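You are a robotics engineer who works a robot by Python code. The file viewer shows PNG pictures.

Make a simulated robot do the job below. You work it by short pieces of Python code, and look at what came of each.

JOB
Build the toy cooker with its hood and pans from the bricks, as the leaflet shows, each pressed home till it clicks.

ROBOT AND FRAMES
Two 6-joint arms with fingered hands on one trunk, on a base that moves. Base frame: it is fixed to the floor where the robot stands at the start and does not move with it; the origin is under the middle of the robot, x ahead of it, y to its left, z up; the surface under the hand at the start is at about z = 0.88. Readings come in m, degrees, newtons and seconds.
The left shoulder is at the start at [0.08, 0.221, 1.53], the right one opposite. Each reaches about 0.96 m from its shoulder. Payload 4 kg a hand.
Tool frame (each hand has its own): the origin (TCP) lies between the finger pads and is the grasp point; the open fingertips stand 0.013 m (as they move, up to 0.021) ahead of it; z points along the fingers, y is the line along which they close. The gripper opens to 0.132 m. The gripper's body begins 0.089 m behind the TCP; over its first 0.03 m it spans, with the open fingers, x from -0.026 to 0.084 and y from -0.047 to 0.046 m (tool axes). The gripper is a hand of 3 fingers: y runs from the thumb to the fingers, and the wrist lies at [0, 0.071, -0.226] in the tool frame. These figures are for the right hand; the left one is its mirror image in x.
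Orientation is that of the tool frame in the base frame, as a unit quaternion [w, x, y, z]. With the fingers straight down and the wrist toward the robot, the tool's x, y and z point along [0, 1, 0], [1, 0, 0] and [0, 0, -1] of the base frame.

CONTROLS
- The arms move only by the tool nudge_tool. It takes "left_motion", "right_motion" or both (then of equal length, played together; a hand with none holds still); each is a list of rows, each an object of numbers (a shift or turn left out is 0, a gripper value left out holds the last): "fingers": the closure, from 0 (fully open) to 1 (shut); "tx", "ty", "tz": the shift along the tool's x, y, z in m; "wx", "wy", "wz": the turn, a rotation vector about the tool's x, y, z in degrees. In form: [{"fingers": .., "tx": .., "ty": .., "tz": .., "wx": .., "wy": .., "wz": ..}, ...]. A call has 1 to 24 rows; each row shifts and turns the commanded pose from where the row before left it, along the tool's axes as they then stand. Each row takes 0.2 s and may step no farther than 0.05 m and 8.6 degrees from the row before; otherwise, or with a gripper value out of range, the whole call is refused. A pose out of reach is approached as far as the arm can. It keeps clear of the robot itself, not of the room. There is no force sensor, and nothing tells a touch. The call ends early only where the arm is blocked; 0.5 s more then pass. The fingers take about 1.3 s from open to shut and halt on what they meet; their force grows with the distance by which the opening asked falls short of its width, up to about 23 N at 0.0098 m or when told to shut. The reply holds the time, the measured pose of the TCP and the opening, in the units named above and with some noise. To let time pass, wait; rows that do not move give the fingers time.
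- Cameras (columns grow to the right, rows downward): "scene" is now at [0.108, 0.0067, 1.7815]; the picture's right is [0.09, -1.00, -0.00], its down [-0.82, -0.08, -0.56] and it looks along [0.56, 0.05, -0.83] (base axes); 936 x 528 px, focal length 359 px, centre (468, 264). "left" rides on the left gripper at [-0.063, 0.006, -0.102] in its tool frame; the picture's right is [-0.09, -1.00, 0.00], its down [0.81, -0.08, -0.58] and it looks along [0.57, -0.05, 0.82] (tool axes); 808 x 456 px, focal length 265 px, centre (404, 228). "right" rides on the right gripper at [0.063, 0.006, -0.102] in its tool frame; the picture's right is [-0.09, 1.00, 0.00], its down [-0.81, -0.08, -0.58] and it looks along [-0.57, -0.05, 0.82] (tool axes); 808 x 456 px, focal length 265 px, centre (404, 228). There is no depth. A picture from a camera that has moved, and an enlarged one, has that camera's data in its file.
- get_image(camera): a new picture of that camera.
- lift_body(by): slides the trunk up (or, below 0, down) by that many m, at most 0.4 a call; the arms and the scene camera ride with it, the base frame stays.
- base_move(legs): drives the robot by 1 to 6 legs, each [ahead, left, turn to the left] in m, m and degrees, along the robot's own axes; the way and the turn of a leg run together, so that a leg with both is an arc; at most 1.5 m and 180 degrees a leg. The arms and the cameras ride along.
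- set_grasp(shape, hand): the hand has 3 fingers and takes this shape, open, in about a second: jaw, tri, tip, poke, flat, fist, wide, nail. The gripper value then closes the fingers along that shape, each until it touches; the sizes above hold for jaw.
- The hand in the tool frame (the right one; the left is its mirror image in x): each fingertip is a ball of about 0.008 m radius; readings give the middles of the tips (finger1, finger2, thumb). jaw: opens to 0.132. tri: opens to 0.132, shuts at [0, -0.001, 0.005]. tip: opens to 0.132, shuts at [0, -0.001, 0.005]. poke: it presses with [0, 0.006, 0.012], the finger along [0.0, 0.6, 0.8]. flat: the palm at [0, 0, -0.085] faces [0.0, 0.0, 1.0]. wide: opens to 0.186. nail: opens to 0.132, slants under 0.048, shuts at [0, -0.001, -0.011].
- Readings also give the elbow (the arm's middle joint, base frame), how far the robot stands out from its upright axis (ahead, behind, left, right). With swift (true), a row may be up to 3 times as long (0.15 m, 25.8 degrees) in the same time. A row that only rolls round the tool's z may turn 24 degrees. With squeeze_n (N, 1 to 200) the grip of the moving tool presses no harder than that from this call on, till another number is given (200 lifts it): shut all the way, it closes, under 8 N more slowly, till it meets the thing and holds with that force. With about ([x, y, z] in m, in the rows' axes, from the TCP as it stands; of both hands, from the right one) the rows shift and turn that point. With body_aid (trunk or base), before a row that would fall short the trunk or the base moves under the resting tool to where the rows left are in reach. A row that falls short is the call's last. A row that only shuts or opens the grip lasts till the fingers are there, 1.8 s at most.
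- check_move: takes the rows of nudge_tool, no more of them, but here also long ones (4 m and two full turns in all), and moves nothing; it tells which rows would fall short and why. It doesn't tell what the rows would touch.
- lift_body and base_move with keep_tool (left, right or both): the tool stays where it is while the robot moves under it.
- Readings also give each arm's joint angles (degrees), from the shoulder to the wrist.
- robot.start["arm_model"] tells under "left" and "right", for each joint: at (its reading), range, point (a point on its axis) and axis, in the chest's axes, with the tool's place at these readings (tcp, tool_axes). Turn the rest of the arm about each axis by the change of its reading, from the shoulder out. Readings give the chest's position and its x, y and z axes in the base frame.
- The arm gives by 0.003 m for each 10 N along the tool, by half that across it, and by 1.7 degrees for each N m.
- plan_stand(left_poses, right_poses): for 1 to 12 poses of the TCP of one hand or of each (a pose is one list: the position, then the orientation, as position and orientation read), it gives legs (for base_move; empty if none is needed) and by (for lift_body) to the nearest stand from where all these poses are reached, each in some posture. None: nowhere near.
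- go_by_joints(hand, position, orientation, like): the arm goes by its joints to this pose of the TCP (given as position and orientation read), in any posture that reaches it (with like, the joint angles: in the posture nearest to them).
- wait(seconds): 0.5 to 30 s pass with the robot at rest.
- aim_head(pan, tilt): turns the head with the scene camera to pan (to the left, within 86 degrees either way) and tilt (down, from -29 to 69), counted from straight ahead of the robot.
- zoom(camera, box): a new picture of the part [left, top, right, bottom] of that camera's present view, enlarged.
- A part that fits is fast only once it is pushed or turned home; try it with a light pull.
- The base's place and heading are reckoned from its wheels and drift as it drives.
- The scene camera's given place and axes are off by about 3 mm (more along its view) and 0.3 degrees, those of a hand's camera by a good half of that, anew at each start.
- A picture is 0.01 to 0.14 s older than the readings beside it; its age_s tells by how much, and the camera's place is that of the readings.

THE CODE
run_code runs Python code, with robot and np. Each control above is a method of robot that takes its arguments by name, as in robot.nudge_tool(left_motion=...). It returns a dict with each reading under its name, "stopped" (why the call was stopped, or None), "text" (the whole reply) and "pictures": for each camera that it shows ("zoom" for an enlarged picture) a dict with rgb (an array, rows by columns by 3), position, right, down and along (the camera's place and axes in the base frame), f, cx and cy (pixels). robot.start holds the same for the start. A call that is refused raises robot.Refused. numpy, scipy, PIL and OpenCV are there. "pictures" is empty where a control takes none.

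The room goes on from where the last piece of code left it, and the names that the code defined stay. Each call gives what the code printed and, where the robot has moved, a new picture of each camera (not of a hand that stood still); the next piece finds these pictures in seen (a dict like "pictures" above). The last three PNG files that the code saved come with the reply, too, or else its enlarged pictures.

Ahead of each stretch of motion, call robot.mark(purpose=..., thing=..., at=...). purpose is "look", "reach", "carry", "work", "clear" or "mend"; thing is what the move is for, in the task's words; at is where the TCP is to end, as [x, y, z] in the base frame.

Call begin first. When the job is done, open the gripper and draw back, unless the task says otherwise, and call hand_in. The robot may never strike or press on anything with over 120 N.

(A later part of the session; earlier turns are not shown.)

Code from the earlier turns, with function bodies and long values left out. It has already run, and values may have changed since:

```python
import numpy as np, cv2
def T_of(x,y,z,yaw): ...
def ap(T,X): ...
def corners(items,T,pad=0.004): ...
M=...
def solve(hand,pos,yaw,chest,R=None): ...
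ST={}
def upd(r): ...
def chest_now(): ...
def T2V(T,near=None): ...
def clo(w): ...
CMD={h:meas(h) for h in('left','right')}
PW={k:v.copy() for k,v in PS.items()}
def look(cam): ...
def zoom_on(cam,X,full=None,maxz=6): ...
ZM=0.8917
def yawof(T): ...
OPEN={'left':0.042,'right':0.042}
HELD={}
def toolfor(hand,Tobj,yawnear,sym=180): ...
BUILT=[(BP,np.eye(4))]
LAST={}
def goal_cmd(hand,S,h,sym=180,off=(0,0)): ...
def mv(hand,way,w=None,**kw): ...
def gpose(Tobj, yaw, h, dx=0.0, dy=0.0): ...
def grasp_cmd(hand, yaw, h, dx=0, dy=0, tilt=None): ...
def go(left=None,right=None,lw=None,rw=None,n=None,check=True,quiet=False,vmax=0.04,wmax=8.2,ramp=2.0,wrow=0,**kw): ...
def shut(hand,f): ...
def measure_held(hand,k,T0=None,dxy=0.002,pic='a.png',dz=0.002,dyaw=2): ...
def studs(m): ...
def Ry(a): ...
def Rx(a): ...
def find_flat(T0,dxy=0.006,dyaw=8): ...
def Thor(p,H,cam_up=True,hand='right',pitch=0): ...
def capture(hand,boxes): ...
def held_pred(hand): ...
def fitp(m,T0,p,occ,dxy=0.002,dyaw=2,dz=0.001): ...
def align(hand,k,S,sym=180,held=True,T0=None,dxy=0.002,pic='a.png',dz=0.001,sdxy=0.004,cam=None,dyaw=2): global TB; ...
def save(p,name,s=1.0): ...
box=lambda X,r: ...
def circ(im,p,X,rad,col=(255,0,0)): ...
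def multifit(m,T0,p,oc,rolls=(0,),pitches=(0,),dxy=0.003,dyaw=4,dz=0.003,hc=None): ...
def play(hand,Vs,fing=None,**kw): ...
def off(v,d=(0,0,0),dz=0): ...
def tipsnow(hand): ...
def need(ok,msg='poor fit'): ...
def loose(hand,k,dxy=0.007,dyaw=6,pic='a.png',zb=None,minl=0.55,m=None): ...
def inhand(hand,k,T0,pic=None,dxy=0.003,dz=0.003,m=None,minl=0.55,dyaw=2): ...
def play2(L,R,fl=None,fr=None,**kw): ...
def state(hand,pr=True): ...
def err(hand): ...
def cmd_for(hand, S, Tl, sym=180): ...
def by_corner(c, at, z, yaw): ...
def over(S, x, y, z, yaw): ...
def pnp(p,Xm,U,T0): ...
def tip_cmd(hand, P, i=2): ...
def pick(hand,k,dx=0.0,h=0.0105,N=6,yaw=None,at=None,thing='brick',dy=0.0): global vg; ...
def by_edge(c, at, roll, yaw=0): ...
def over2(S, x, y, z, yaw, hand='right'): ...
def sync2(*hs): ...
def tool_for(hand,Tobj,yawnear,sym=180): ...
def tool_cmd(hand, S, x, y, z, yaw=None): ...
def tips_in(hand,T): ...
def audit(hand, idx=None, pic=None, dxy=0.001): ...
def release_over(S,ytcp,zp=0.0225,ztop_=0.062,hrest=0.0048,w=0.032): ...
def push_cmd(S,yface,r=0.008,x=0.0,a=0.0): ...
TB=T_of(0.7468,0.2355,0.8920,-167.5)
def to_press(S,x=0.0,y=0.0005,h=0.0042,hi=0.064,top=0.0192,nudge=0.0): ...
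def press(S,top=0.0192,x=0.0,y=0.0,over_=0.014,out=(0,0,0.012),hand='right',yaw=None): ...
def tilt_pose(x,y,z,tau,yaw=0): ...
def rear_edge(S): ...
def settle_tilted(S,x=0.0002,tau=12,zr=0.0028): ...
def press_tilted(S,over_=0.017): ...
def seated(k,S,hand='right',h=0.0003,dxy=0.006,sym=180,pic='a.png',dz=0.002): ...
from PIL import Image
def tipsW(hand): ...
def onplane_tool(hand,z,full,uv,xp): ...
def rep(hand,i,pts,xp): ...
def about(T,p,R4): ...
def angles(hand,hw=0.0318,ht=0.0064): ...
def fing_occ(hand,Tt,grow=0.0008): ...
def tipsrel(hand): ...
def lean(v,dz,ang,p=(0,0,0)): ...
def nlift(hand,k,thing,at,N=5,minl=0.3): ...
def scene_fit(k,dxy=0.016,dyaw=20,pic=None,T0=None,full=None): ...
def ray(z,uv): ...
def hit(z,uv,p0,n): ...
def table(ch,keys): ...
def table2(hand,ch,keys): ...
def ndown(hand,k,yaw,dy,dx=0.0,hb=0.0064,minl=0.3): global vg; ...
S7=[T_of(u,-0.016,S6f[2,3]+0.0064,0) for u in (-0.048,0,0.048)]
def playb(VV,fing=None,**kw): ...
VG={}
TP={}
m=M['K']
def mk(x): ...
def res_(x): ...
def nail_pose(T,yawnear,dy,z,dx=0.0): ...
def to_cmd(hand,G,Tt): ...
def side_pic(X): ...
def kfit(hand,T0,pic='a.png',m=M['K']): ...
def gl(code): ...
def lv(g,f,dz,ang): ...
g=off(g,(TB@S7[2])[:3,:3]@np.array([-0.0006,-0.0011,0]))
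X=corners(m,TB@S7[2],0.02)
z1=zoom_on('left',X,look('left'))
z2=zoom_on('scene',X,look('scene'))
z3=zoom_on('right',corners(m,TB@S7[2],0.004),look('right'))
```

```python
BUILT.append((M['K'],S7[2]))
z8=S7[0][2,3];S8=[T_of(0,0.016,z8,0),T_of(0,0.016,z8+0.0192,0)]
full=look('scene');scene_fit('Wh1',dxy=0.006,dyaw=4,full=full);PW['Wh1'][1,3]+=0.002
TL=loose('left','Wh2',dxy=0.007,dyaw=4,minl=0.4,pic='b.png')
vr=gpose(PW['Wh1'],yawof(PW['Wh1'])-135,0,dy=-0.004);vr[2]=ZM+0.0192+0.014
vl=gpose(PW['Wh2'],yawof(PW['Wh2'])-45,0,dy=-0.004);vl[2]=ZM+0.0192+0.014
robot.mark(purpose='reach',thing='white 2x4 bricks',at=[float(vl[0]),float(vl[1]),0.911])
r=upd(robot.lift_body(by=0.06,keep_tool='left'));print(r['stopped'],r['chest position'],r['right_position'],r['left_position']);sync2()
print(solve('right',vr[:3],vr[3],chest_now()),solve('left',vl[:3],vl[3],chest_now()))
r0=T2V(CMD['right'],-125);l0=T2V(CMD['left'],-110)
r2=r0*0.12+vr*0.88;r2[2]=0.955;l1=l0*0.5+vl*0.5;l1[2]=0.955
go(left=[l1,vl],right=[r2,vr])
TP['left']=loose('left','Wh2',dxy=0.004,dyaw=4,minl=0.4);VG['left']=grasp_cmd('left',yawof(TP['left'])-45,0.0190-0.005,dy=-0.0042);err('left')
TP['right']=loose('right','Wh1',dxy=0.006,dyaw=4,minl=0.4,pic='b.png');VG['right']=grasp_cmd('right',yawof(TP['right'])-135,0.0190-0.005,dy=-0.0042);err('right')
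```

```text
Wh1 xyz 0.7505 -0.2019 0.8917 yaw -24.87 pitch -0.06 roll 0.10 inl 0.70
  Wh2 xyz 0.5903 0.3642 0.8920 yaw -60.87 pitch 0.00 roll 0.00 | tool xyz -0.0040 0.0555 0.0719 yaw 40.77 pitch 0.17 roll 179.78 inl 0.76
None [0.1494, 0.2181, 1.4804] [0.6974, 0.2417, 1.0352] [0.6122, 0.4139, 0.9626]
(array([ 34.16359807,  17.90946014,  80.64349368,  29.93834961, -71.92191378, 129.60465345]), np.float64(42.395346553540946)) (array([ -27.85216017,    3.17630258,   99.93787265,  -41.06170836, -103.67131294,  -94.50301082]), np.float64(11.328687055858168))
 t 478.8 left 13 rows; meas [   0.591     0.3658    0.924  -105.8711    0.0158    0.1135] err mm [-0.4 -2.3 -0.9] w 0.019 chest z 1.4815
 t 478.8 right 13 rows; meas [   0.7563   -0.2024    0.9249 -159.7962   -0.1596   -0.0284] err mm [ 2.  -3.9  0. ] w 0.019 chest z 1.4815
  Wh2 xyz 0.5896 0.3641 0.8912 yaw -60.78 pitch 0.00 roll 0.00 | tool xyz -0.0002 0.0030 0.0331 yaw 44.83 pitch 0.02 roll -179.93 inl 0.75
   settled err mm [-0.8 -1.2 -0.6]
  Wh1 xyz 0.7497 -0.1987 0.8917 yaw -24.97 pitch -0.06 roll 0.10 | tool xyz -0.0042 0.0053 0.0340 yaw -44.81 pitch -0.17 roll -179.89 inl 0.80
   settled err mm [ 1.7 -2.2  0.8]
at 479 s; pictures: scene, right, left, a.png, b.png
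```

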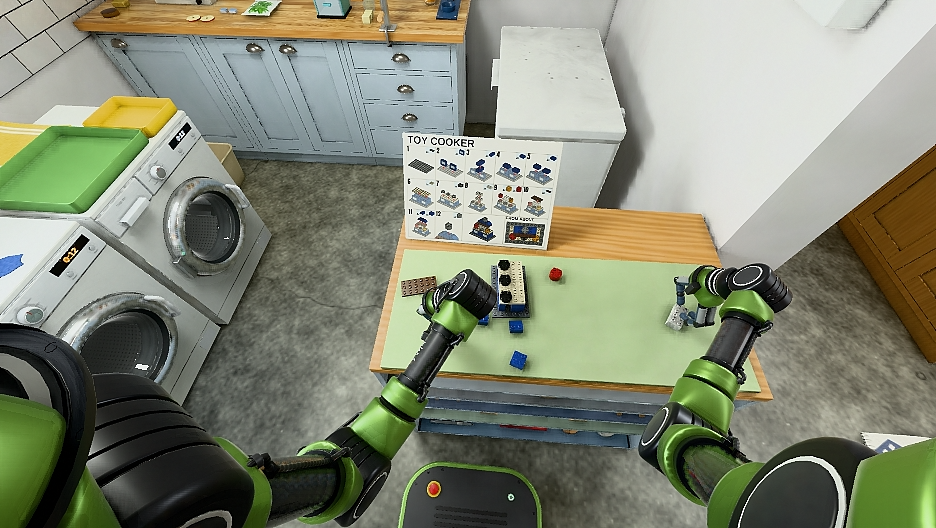

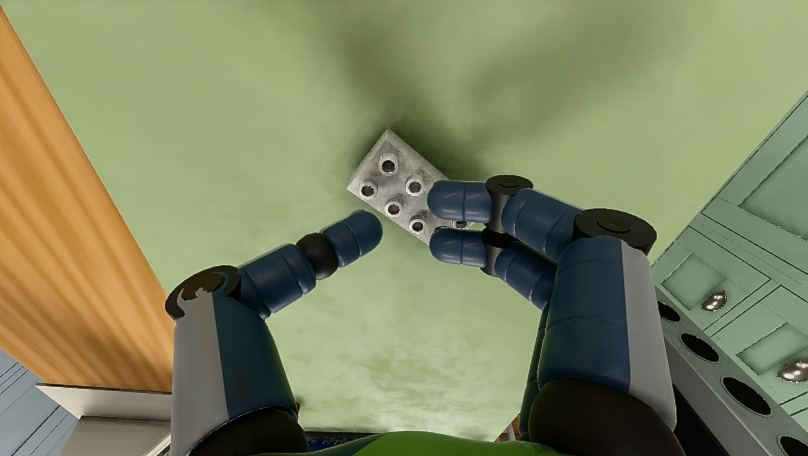

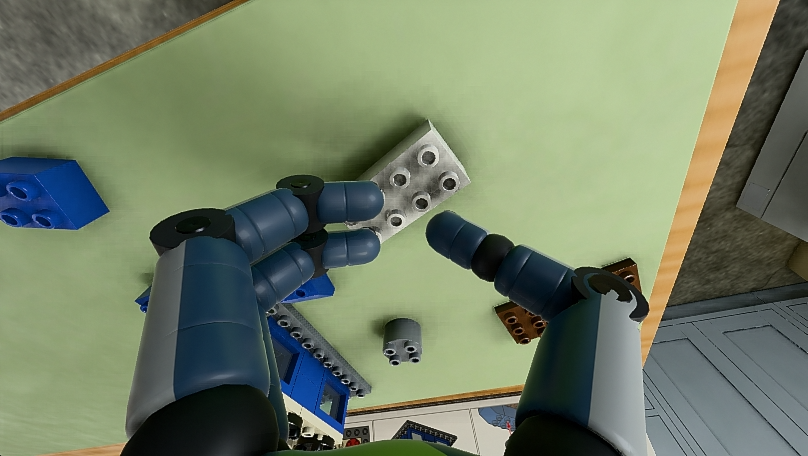

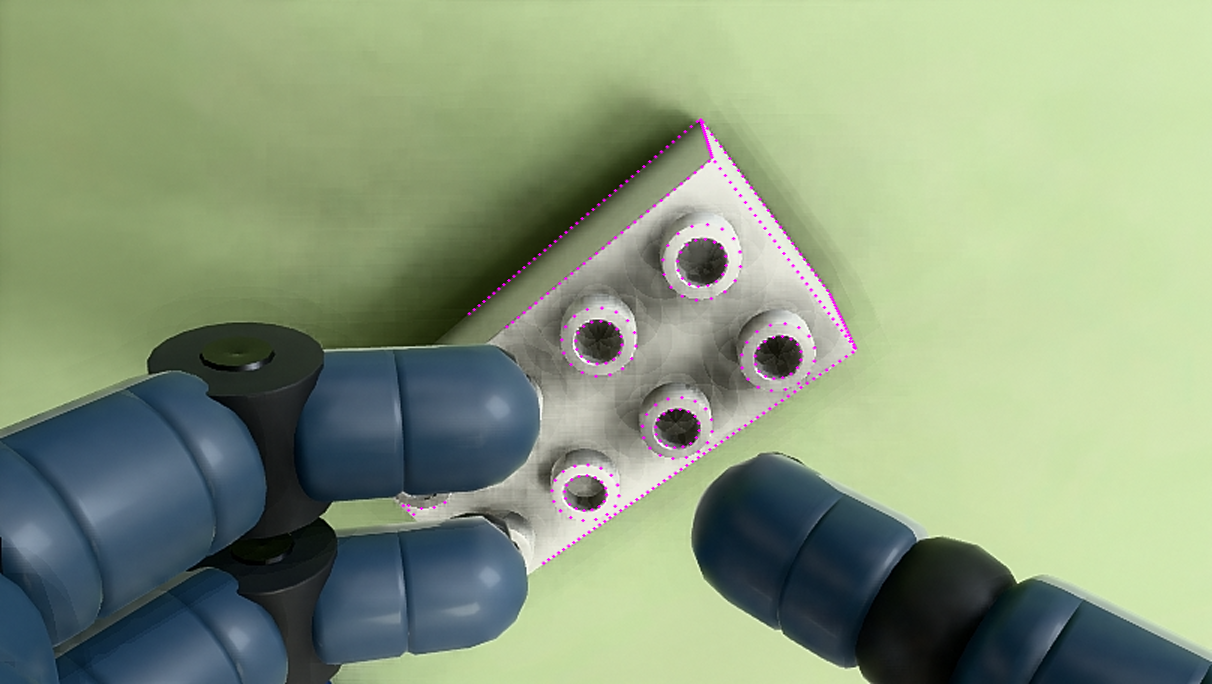

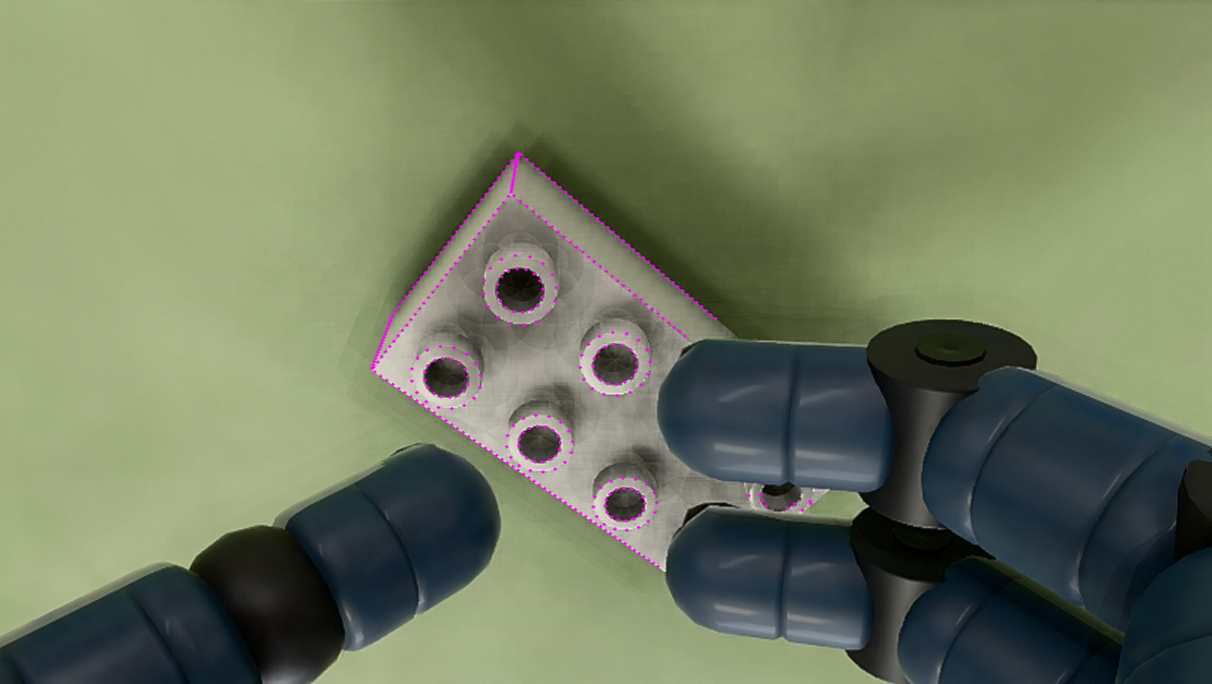

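```python
ch=np.array(chest_now(),float)
p8=ap(TB@S8[1],np.array([[0,0,0.0192]]))[0];pw=np.r_[PW['Wh2'][:2,3],ZM+0.0192]
def best(hand,p,yw,c):
    out=[]
    q,mg=solve(hand,p,yw,c);return '%d: %.0f q%s'%(yw,mg,np.round(q[3:]).astype(int).tolist())
for z in (1.48,1.53,1.58):
    c=ch.copy();c[2]=z;print(z)
    print('  left slot',[best('left',p8,y,c) for y in (-34,-79,-124,146)])
    print('  left pick',[best('left',pw,y,c) for y in (-16,-151,164)])
    print('  right slot',[best('right',p8,y,c) for y in (-34,-124)],'pick',[best('right',pw,y,c) for y in (-16,-106)])
```

```text
1.48
  left slot ['-34: -0 q[-7, -113, -10]', '-79: 2 q[-33, -113, -57]', '-124: 21 q[-40, -94, -99]', '146: 5 q[9, -66, 167]']
  left pick ['-16: -23 q[-3, -138, -5]', '-151: 40 q[-30, -75, -131]', '164: -2 q[4, -62, 174]']
  right slot ['-34: -7 q[36, -122, 64]', '-124: 29 q[24, -76, 143]'] pick ['-16: 1 q[36, -114, 64]', '-106: 27 q[22, -66, 145]']
1.53
  left slot ['-34: -14 q[-7, -107, -10]', '-79: 6 q[-30, -101, -50]', '-124: 28 q[-40, -87, -93]', '146: 7 q[10, -58, 165]']
  left pick ['-16: -15 q[-3, -130, -5]', '-151: 46 q[-31, -68, -126]', '164: -2 q[4, -54, 174]']
  right slot ['-34: 0 q[33, -115, 58]', '-124: 33 q[25, -69, 139]'] pick ['-16: 8 q[34, -107, 59]', '-106: 30 q[24, -58, 142]']
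1.58
  left slot ['-34: -29 q[-6, -100, -9]', '-79: -14 q[-30, -90, -44]', '-124: 19 q[-41, -79, -86]', '146: 9 q[11, -50, 163]']
  left pick ['-16: -5 q[-3, -120, -4]', '-151: 51 q[-33, -61, -121]', '164: -1 q[5, -45, 173]']
  right slot ['-34: 9 q[31, -106, 52]', '-124: 37 q[27, -62, 135]'] pick ['-16: 18 q[32, -97, 53]', '-106: 35 q[26, -50, 137]']
at 479 s; pictures: none, as the robot has not moved
```

```python
l0=T2V(CMD['left'],-106);vl=np.array([0.69,0.59,0.965,-113,0,0])
def ease(a,b,fs,zs=None):
    out=[a*(1-f)+b*f for f in fs]
    if zs is not None:
        for o,zf in zip(out,zs): o[2]=a[2]*(1-zf)+b[2]*zf
    return out
Ls=ease(l0,vl,[0.02,0.12,0.30,0.49,0.68,0.85,0.96,1],[0.35,0.7,0.9,1,1,1,1,1])
vg=VG['right'];r0=T2V(CMD['right'],-160)
Rs=ease(r0,vg,[0.5,0.9,1,1,1,1,1,1],[0.1,0.3,0.5,0.7,0.85,0.95,1,1])
robot.mark(purpose='reach',thing='white 2x4 brick',at=[float(x) for x in vg[:3]])
playb({'left':Ls,'right':Rs})
T=inhand('right','Wh1',TP['right'],pic='a.png',dxy=0.003,dz=0.002,minl=0.3);err('right');tipsrel('right')
```

```text
t 480.9 left err mm [-1.6 -1.4 -2.8] w 0.019 None
 t 480.9 right err mm [ 0.8 -1.8  1.2] w 0.019 None
 world xyz 0.7512 -0.1994 0.8911 yaw -24.90 pitch 0.16 roll 0.35 | tool xyz 0.0019 0.0035 0.0200 yaw -45.23 pitch -0.15 roll -179.70 inl 0.80 [[11.9, 15.9, -10.4], [-12.5, 16.9, -11.3], [0.1, -19.2, -12.4]]
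   settled err mm [ 2.  -1.5  1.2]
   tips from part origin, tool axes, height mm [[10.0, 12.4, 30.4], [-14.4, 13.4, 31.3], [-1.8, -22.7, 32.4]]
at 481 s; pictures: scene, right, left, a.png
```

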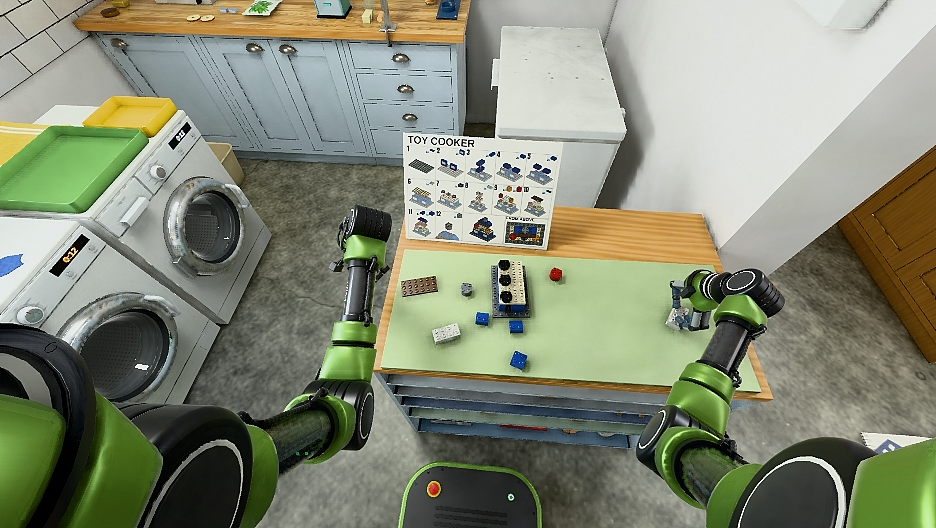

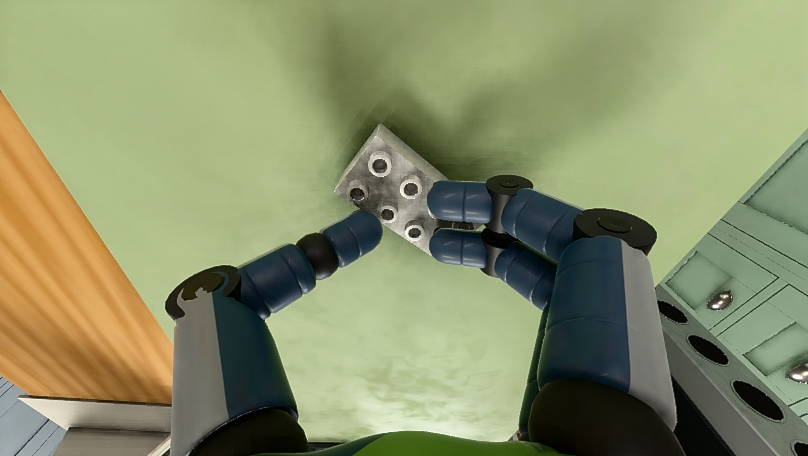

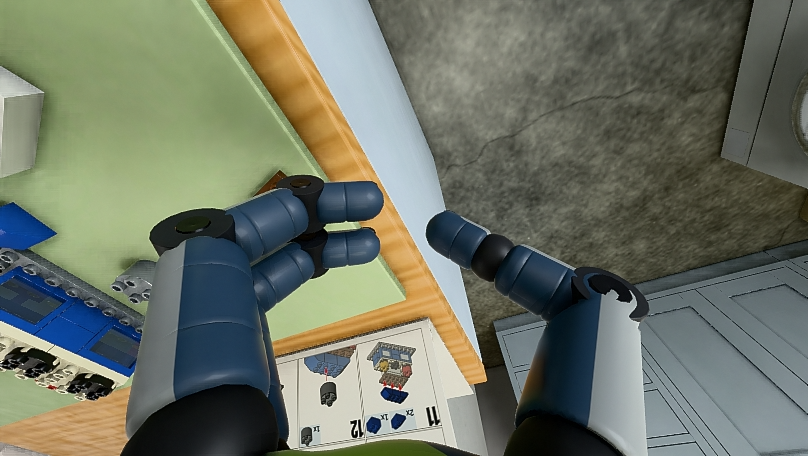

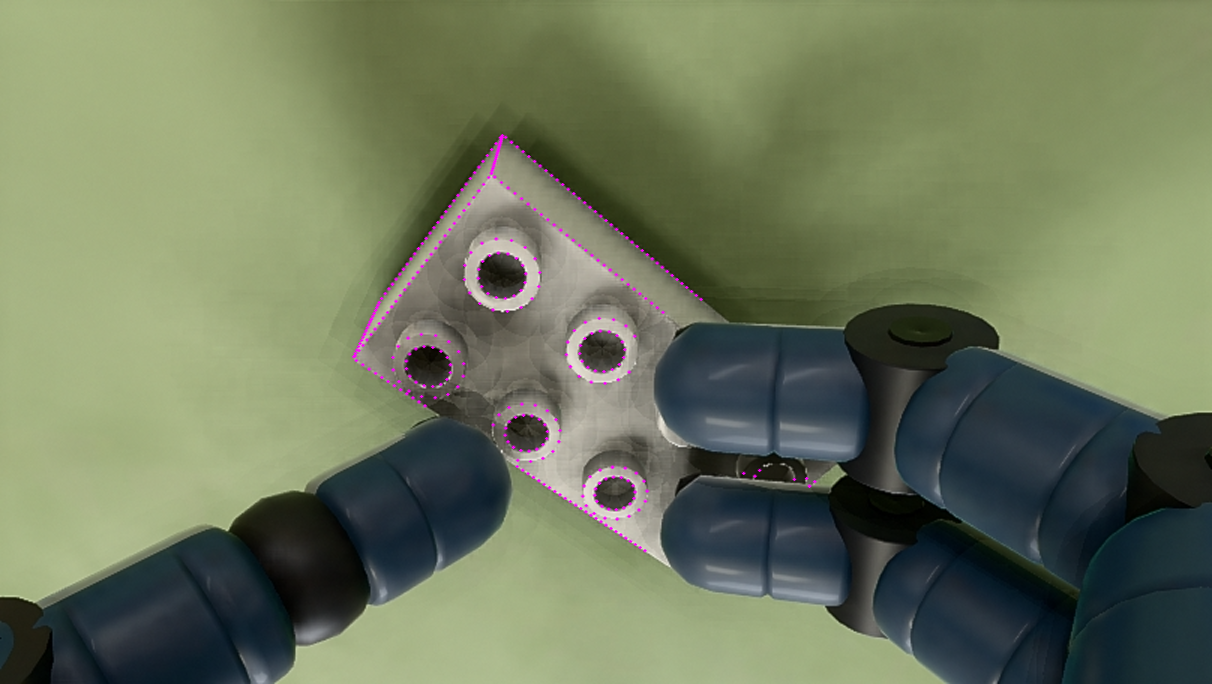

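```python
def ncorr(hand,k,hb,dy=-0.0042,dx=0.0,gain=0.85,minl=0.3):
    global vg
    H=HELD[hand];e=np.array([H[0,3]+dx,H[1,3]+dy,H[2,3]-hb])
    vg=off(vg,CMD[hand][:3,:3]@(e*np.array([gain,gain*0.7,1.0])));play(hand,[vg])
    T=inhand(hand,k,LAST['T'],pic='a.png',dxy=0.002,dz=0.002,minl=minl);err(hand);tipsrel(hand);return T
T=ncorr('right','Wh1',0.0189)
```

```text
t 481.7 err mm [ 0.  -0.4  2.8] w 0.0184 None
 world xyz 0.7504 -0.1989 0.8919 yaw -25.16 pitch 0.08 roll 0.35 | tool xyz 0.0006 0.0035 0.0191 yaw -45.13 pitch -0.08 roll -179.68 inl 0.85 [[11.9, 17.5, -10.2], [-12.5, 16.9, -11.3], [0.1, -19.2, -12.4]]
   settled err mm [ 0.7 -0.8  2.2]
   tips from part origin, tool axes, height mm [[11.3, 14.0, 29.3], [-13.1, 13.4, 30.4], [-0.5, -22.7, 31.5]]
at 482 s; pictures: scene, a.png
```

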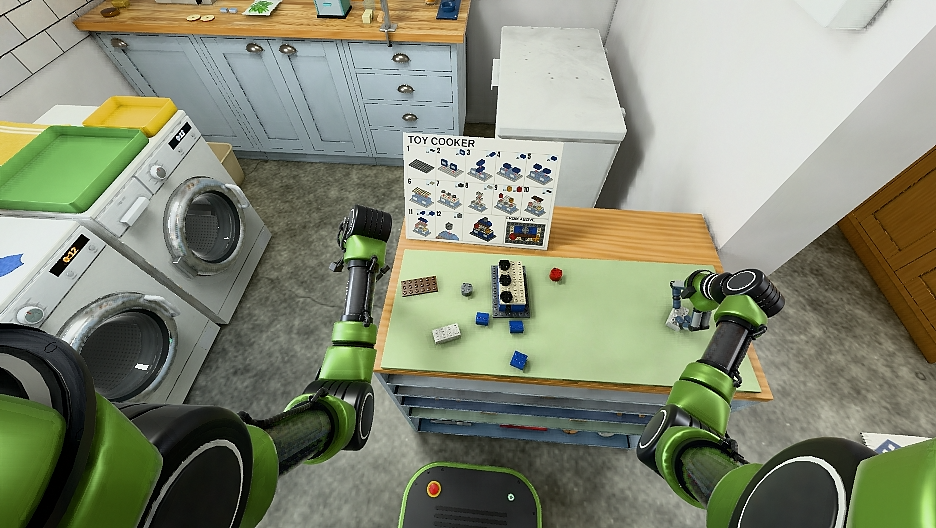

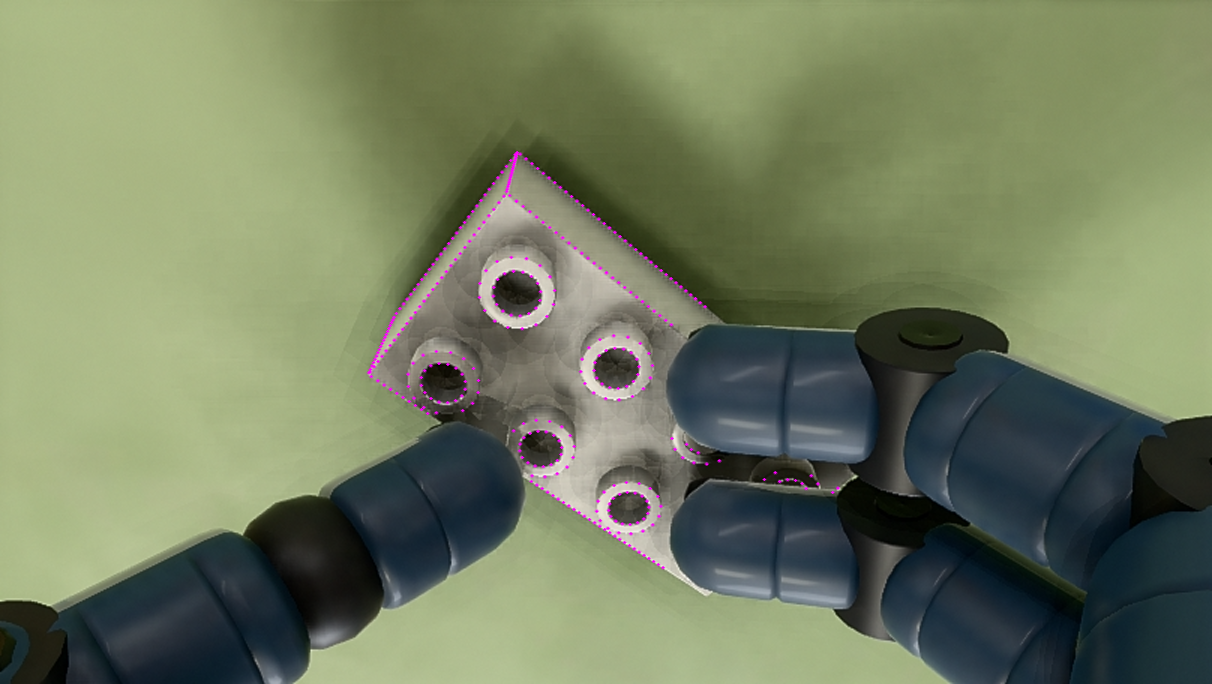

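```python
T=nlift('right','Wh1','white 2x4 brick',ap(TB@S8[0],np.array([[0,0,0.0192]]))[0]);tipsrel('right')
```

```text
t 482.7 w 0.0127 tips [[0.012, 0.0141, -0.0114], [-0.0119, 0.0138, -0.0114], [-0.0001, -0.0129, -0.0129]] gap 0.0098 None
 world xyz 0.7498 -0.2008 0.8909 yaw -25.08 pitch 0.01 roll 0.37 | tool xyz 0.0002 0.0043 0.0187 yaw -45.12 pitch -0.10 roll -179.77 inl 0.86 [[12.0, 14.1, -11.4], [-11.9, 13.8, -11.4], [-0.1, -12.9, -12.9]]
   tips from part origin, tool axes, height mm [[11.8, 9.8, 30.1], [-12.1, 9.5, 30.1], [-0.3, -17.2, 31.6]]
 t 483.6 err mm [ 0.3 -1.4 -0. ] w 0.0114 None
 world xyz 0.7490 -0.1996 0.8977 yaw -25.14 pitch -0.35 roll -1.15 | tool xyz 0.0008 0.0045 0.0191 yaw -45.07 pitch 0.23 roll 178.75 inl 0.82 [[12.0, 14.1, -11.4], [-11.9, 13.8, -11.4], [-0.1, -12.9, -12.9]]
   tips from part origin, tool axes, height mm [[11.2, 9.6, 30.5], [-12.7, 9.3, 30.5], [-0.9, -17.4, 32.0]]
at 484 s; pictures: scene, right, b.png, a.png
```

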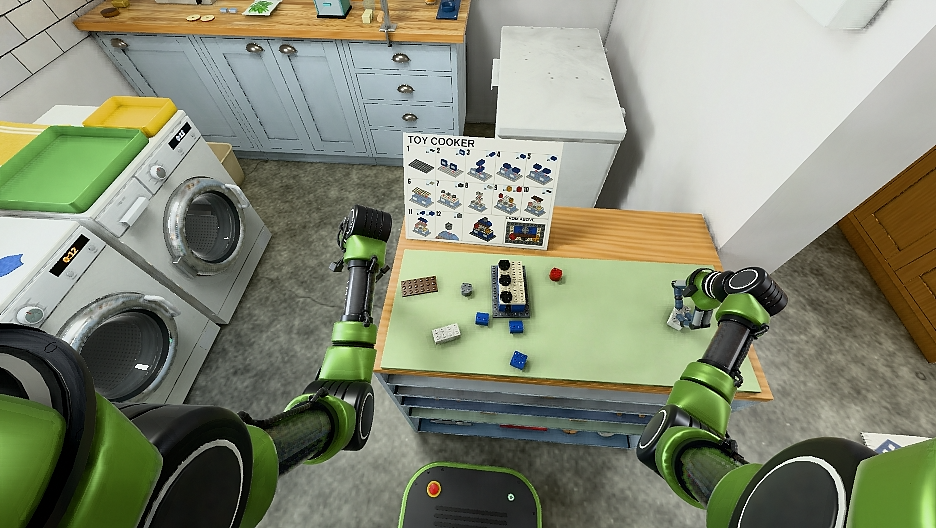

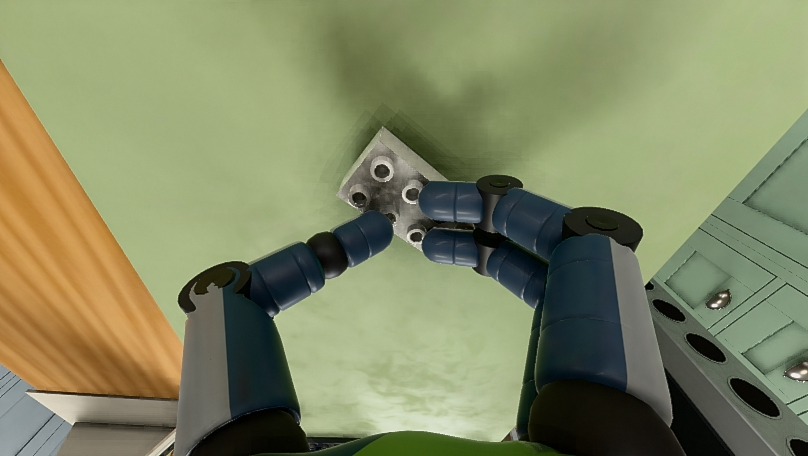

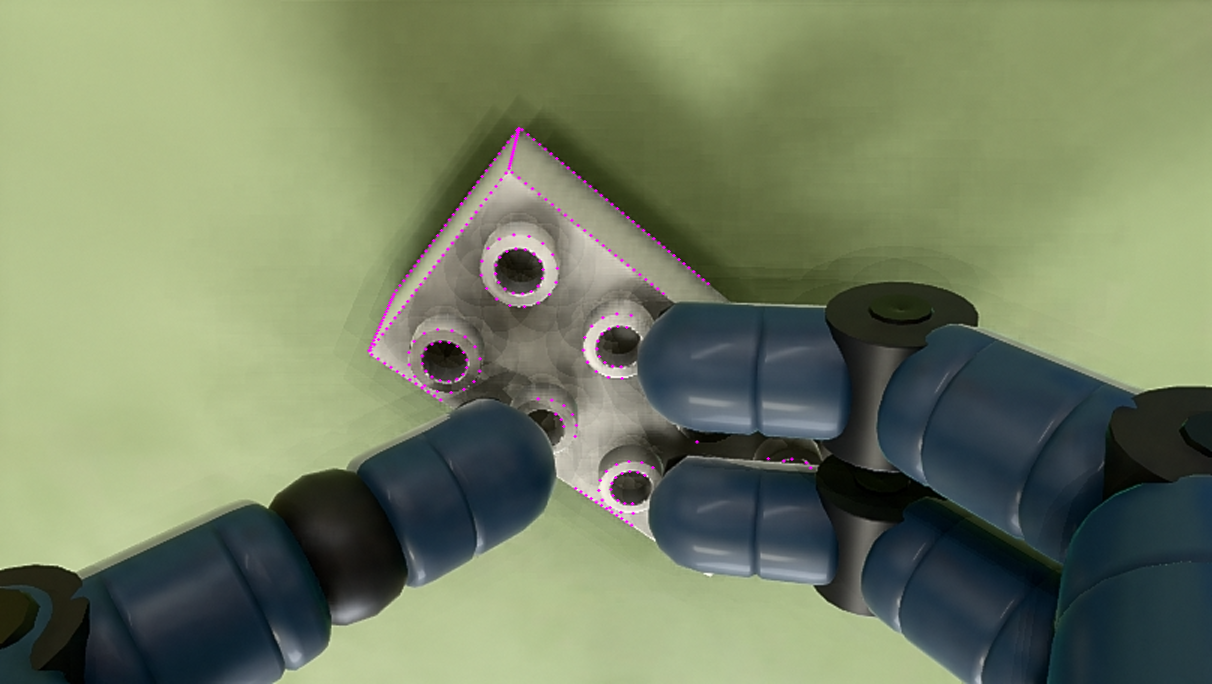

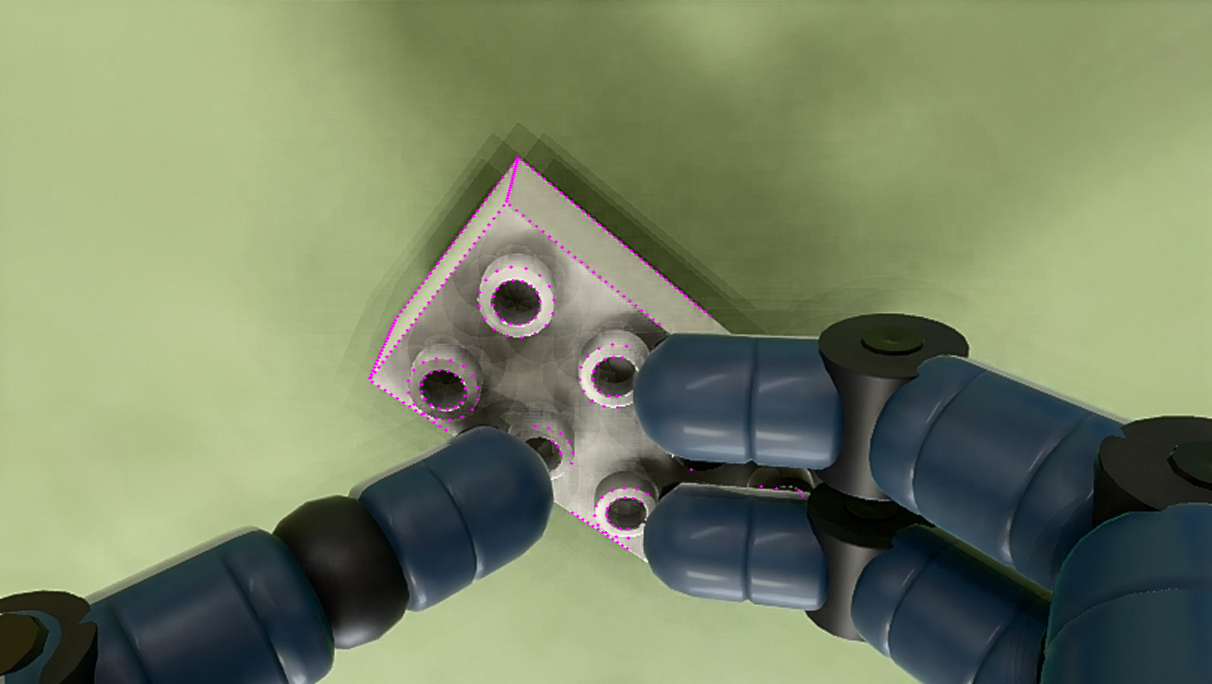

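```python
def carry(hand,k,S,yaw,sym,h=0.011,offs=(0,0),rise=0.016,w1z=None,sdxy=0.005):
    vh=toolfor(hand,TB@S@T_of(offs[0],offs[1],h,0),yaw,sym=sym)
    v0=T2V(CMD[hand],yaw)
    w1=v0*0.8+vh*0.2;w1[2]=v0[2]*0.45+vh[2]*0.55 if w1z is None else w1z
    w2=v0*0.25+vh*0.75;w2[2]=vh[2]+rise
    mv(hand,[w1,w2,vh])
    align(hand,k,S,sym=sym,dxy=0.002,sdxy=sdxy);err(hand);tipsrel(hand)
carry('right','Wh1',S8[0],-124,180,offs=(0,0.001))
```

```text
t 486.9 right 12 rows; meas [   0.7511    0.2162    0.975  -124.1886    1.0359    0.6403] err mm [1.  0.9 2.3] w 0.0115 chest z 1.4797
 in-hand change [-0.36  0.7  -0.21  1.5   1.48 -0.28]
 struct xyz 0.7455 0.2290 0.8911 yaw -168.76 pitch -0.09 roll 0.02 inl 0.69 n 2658 | part inl 0.86 n 215
 part vs slot: mm [ 0.79 -0.65 12.99] deg [-1.54 -1.37 -0.74] | tool [   0.7503    0.217     0.9739 -124.2953    1.2039    0.4451]
   settled err mm [0.3 1.7 1.2]
   tips from part origin, tool axes, height mm [[12.2, 9.7, 29.5], [-11.9, 9.5, 30.7], [-0.1, -17.2, 32.2]]
at 487 s; pictures: scene, right, a.png
```

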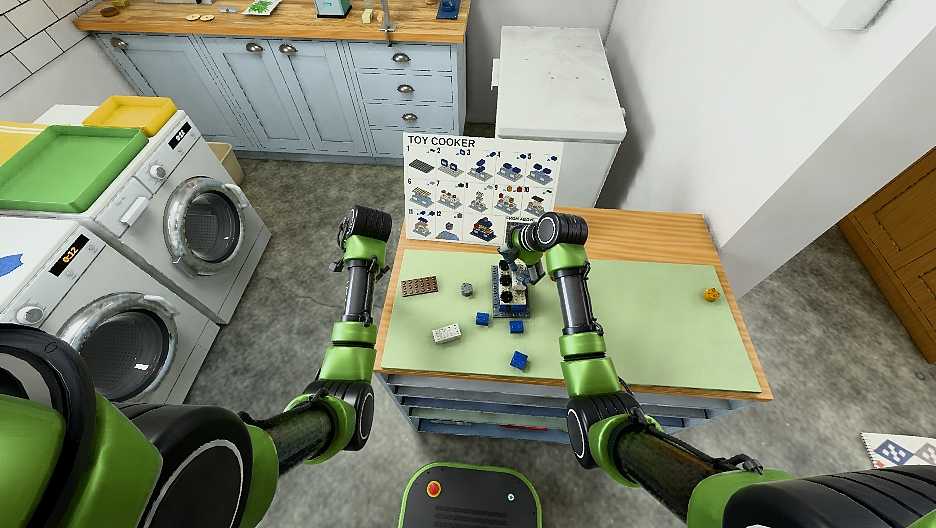

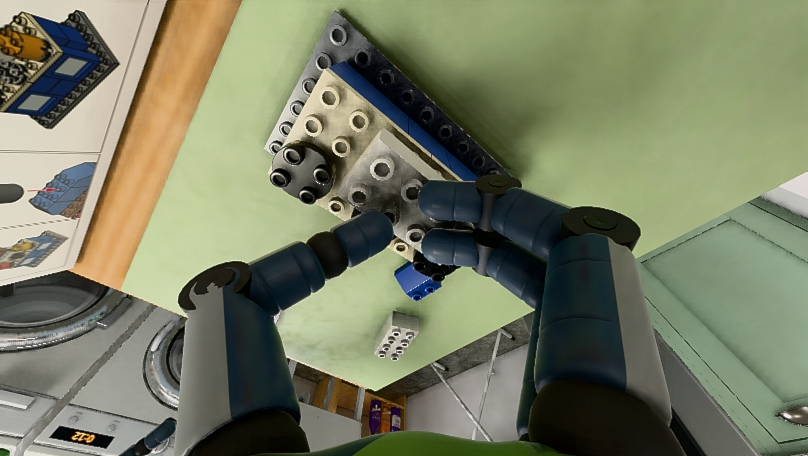

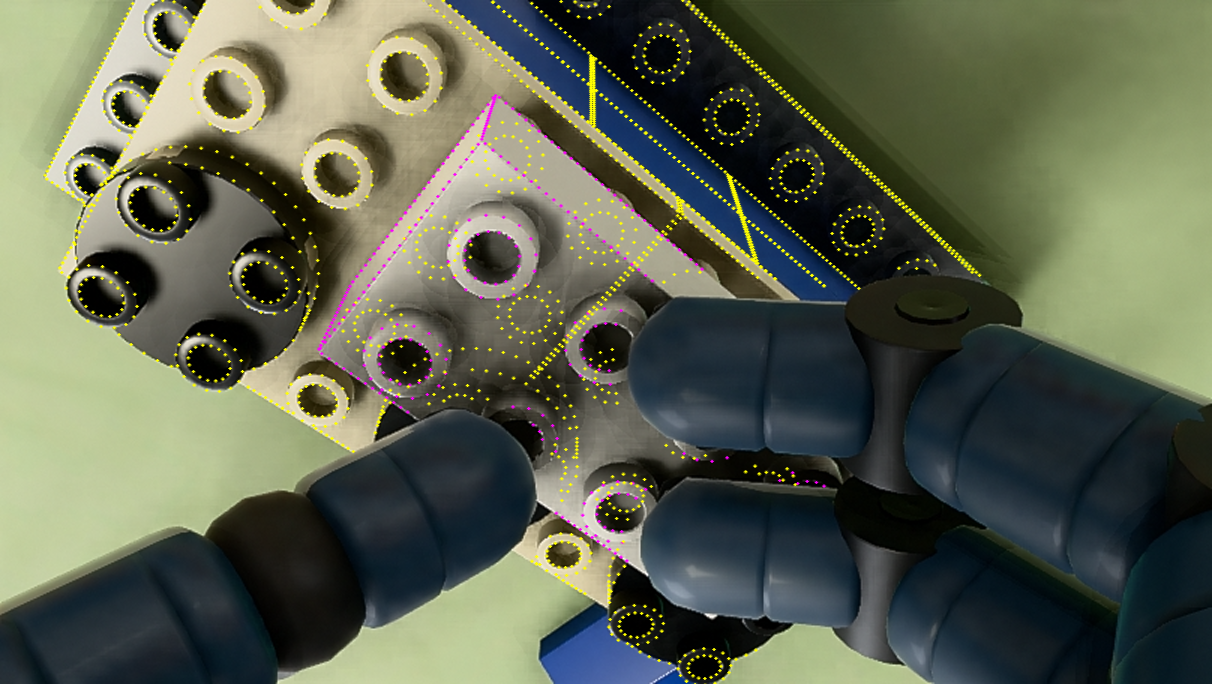

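```python
g=goal_cmd('right',S8[0],0.0056,sym=180,off=(0,0.0008))
play('right',[off(g,dz=0.005),off(g,dz=0.0015),g])
align('right','Wh1',S8[0],sym=180,dxy=0.001,sdxy=0.002);err('right')
```

```text
t 488.0 err mm [ 0.1 -2.5  0.6] w 0.0115 None
 in-hand change [-0.04 -0.01 -0.03 -0.01  0.07  0.01]
 struct xyz 0.7449 0.2280 0.8927 yaw -168.73 pitch -0.10 roll 0.12 inl 0.69 n 2435 | part inl 0.85 n 216
 part vs slot: mm [-0.18  3.43  4.4 ] deg [-0.03  0.01  0.26] | tool [   0.7509    0.2127    0.9669 -123.2642   -0.078    -1.2638]
   settled err mm [ 0.3 -1.7  1.6]
at 488 s; pictures: scene, right, a.png
```

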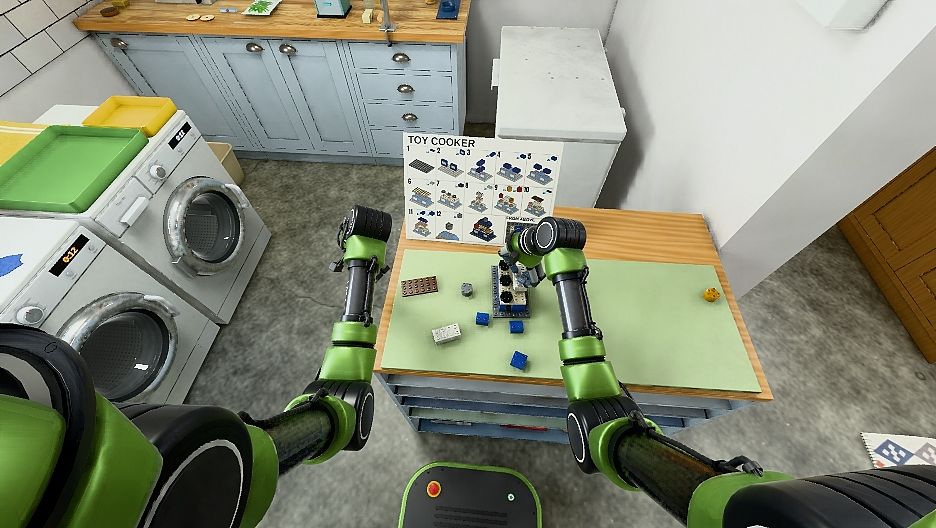

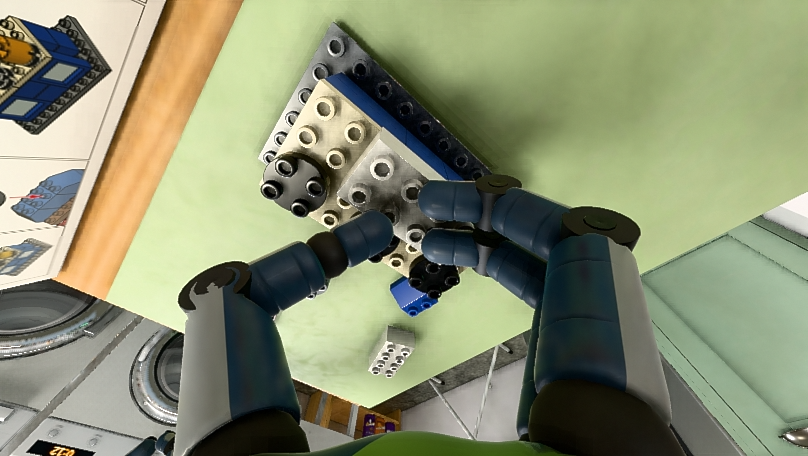

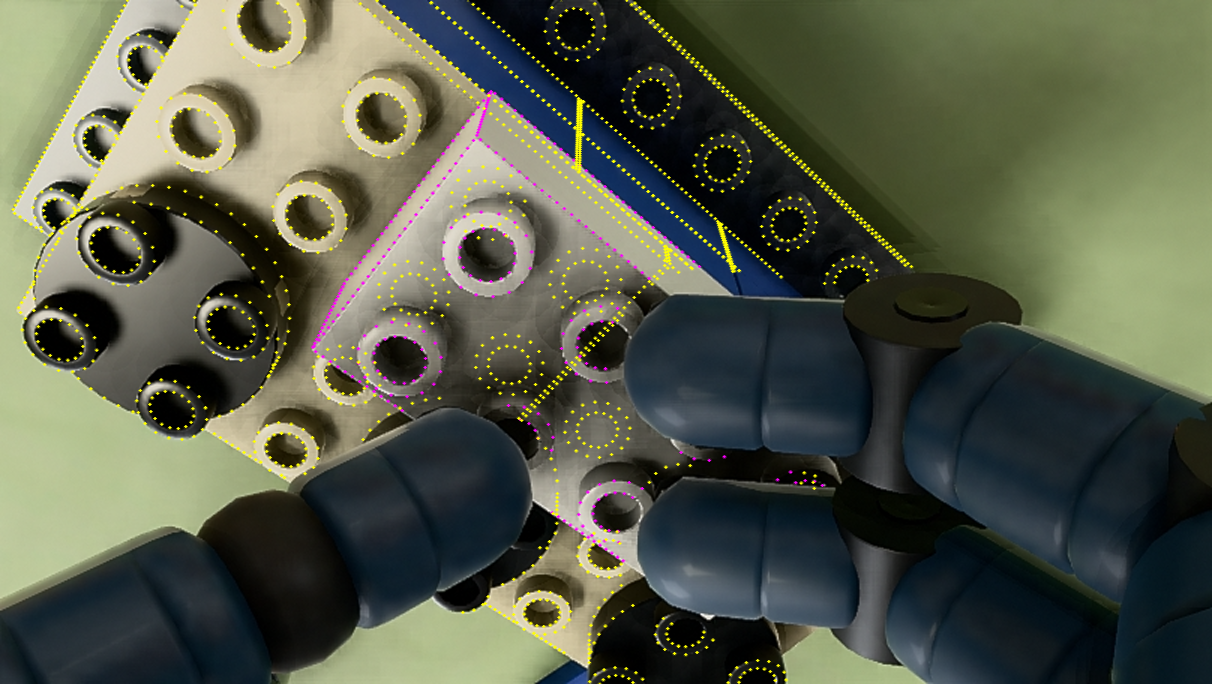

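```python
g=goal_cmd('right',S8[0],0.0050,sym=180,off=(0,0.0008))
v0=T2V(CMD['right'],-124)
play('right',[off(v0*0.7+g*0.3,dz=0.0006),g])
align('right','Wh1',S8[0],sym=180,dxy=0.001,sdxy=0.002);err('right')
```

```text
t 488.8 err mm [ 1.2 -0.8 -0.1] w 0.0115 None
 in-hand change [-0.03  0.01 -0.02  0.05  0.02  0.  ]
 struct xyz 0.7452 0.2286 0.8915 yaw -168.78 pitch -0.13 roll 0.09 inl 0.68 n 2559 | part inl 0.87 n 216
 part vs slot: mm [-0.25  0.47  4.38] deg [-0.09  0.02  0.26] | tool [   0.7507    0.2162    0.9657 -123.3112   -0.0415   -1.2651]
   settled err mm [ 0.8 -0.7 -0.2]
at 489 s; pictures: scene, right, a.png
```

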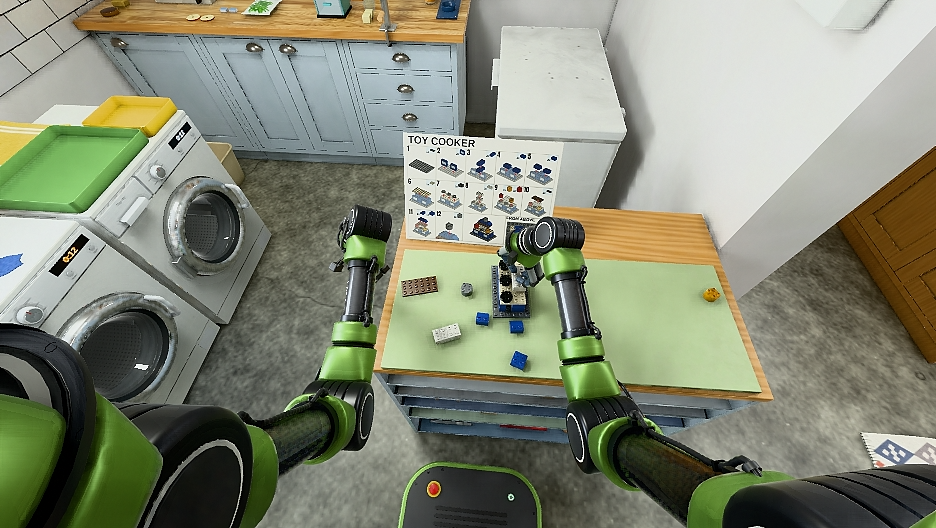

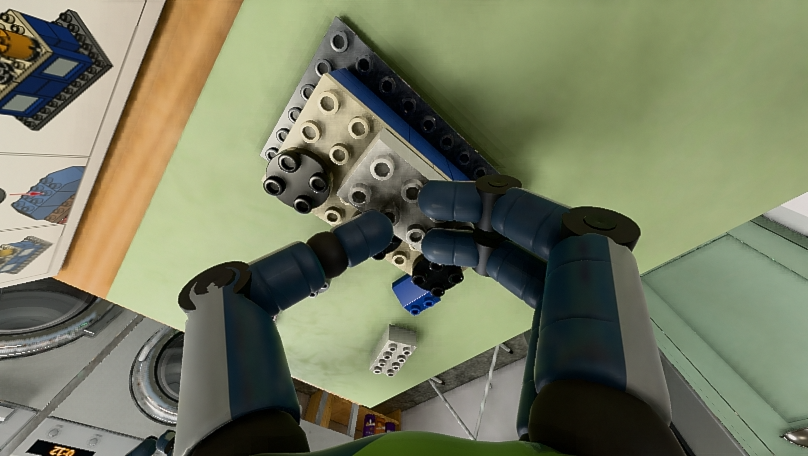

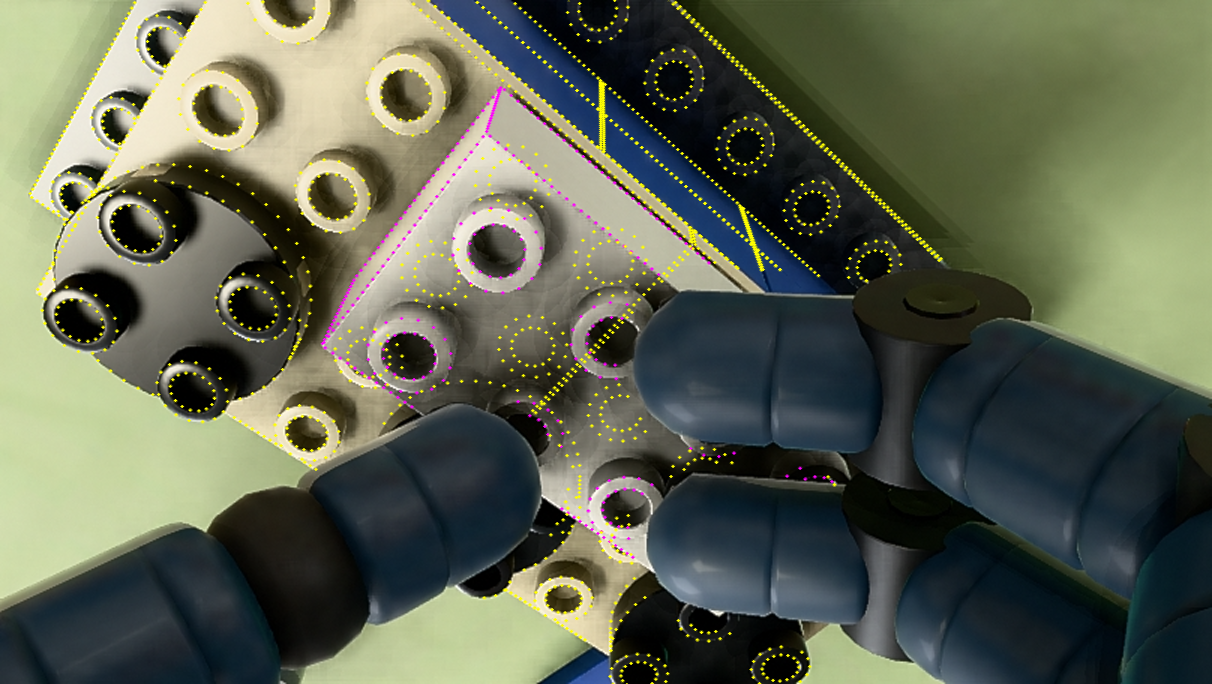

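```python
robot.mark(purpose='work',thing='white 2x4 brick',at=[0.751,0.216,0.961])
g=goal_cmd('right',S8[0],0.0040,sym=180)
play('right',[g,off(g,dz=-0.0015),off(g,dz=-0.003)])
align('right','Wh1',S8[0],sym=180,dxy=0.001,sdxy=0.002,dz=0.002);err('right')
```

```text
t 489.8 err mm [ 0.5 -1.2  3.2] w 0.0116 None
 in-hand change [ 0.02 -0.2   0.14 -0.43  0.01  0.16]
 struct xyz 0.7453 0.2281 0.8918 yaw -168.78 pitch -0.19 roll 0.05 inl 0.69 n 2566 | part inl 0.86 n 214
 part vs slot: mm [ 0.05 -0.06  3.4 ] deg [ 0.34  0.02 -0.03] | tool [   0.7504    0.2163    0.9649 -123.7667   -0.0187   -1.2161]
   settled err mm [ 0.8 -1.2  2.4]
at 490 s; pictures: scene, a.png
```

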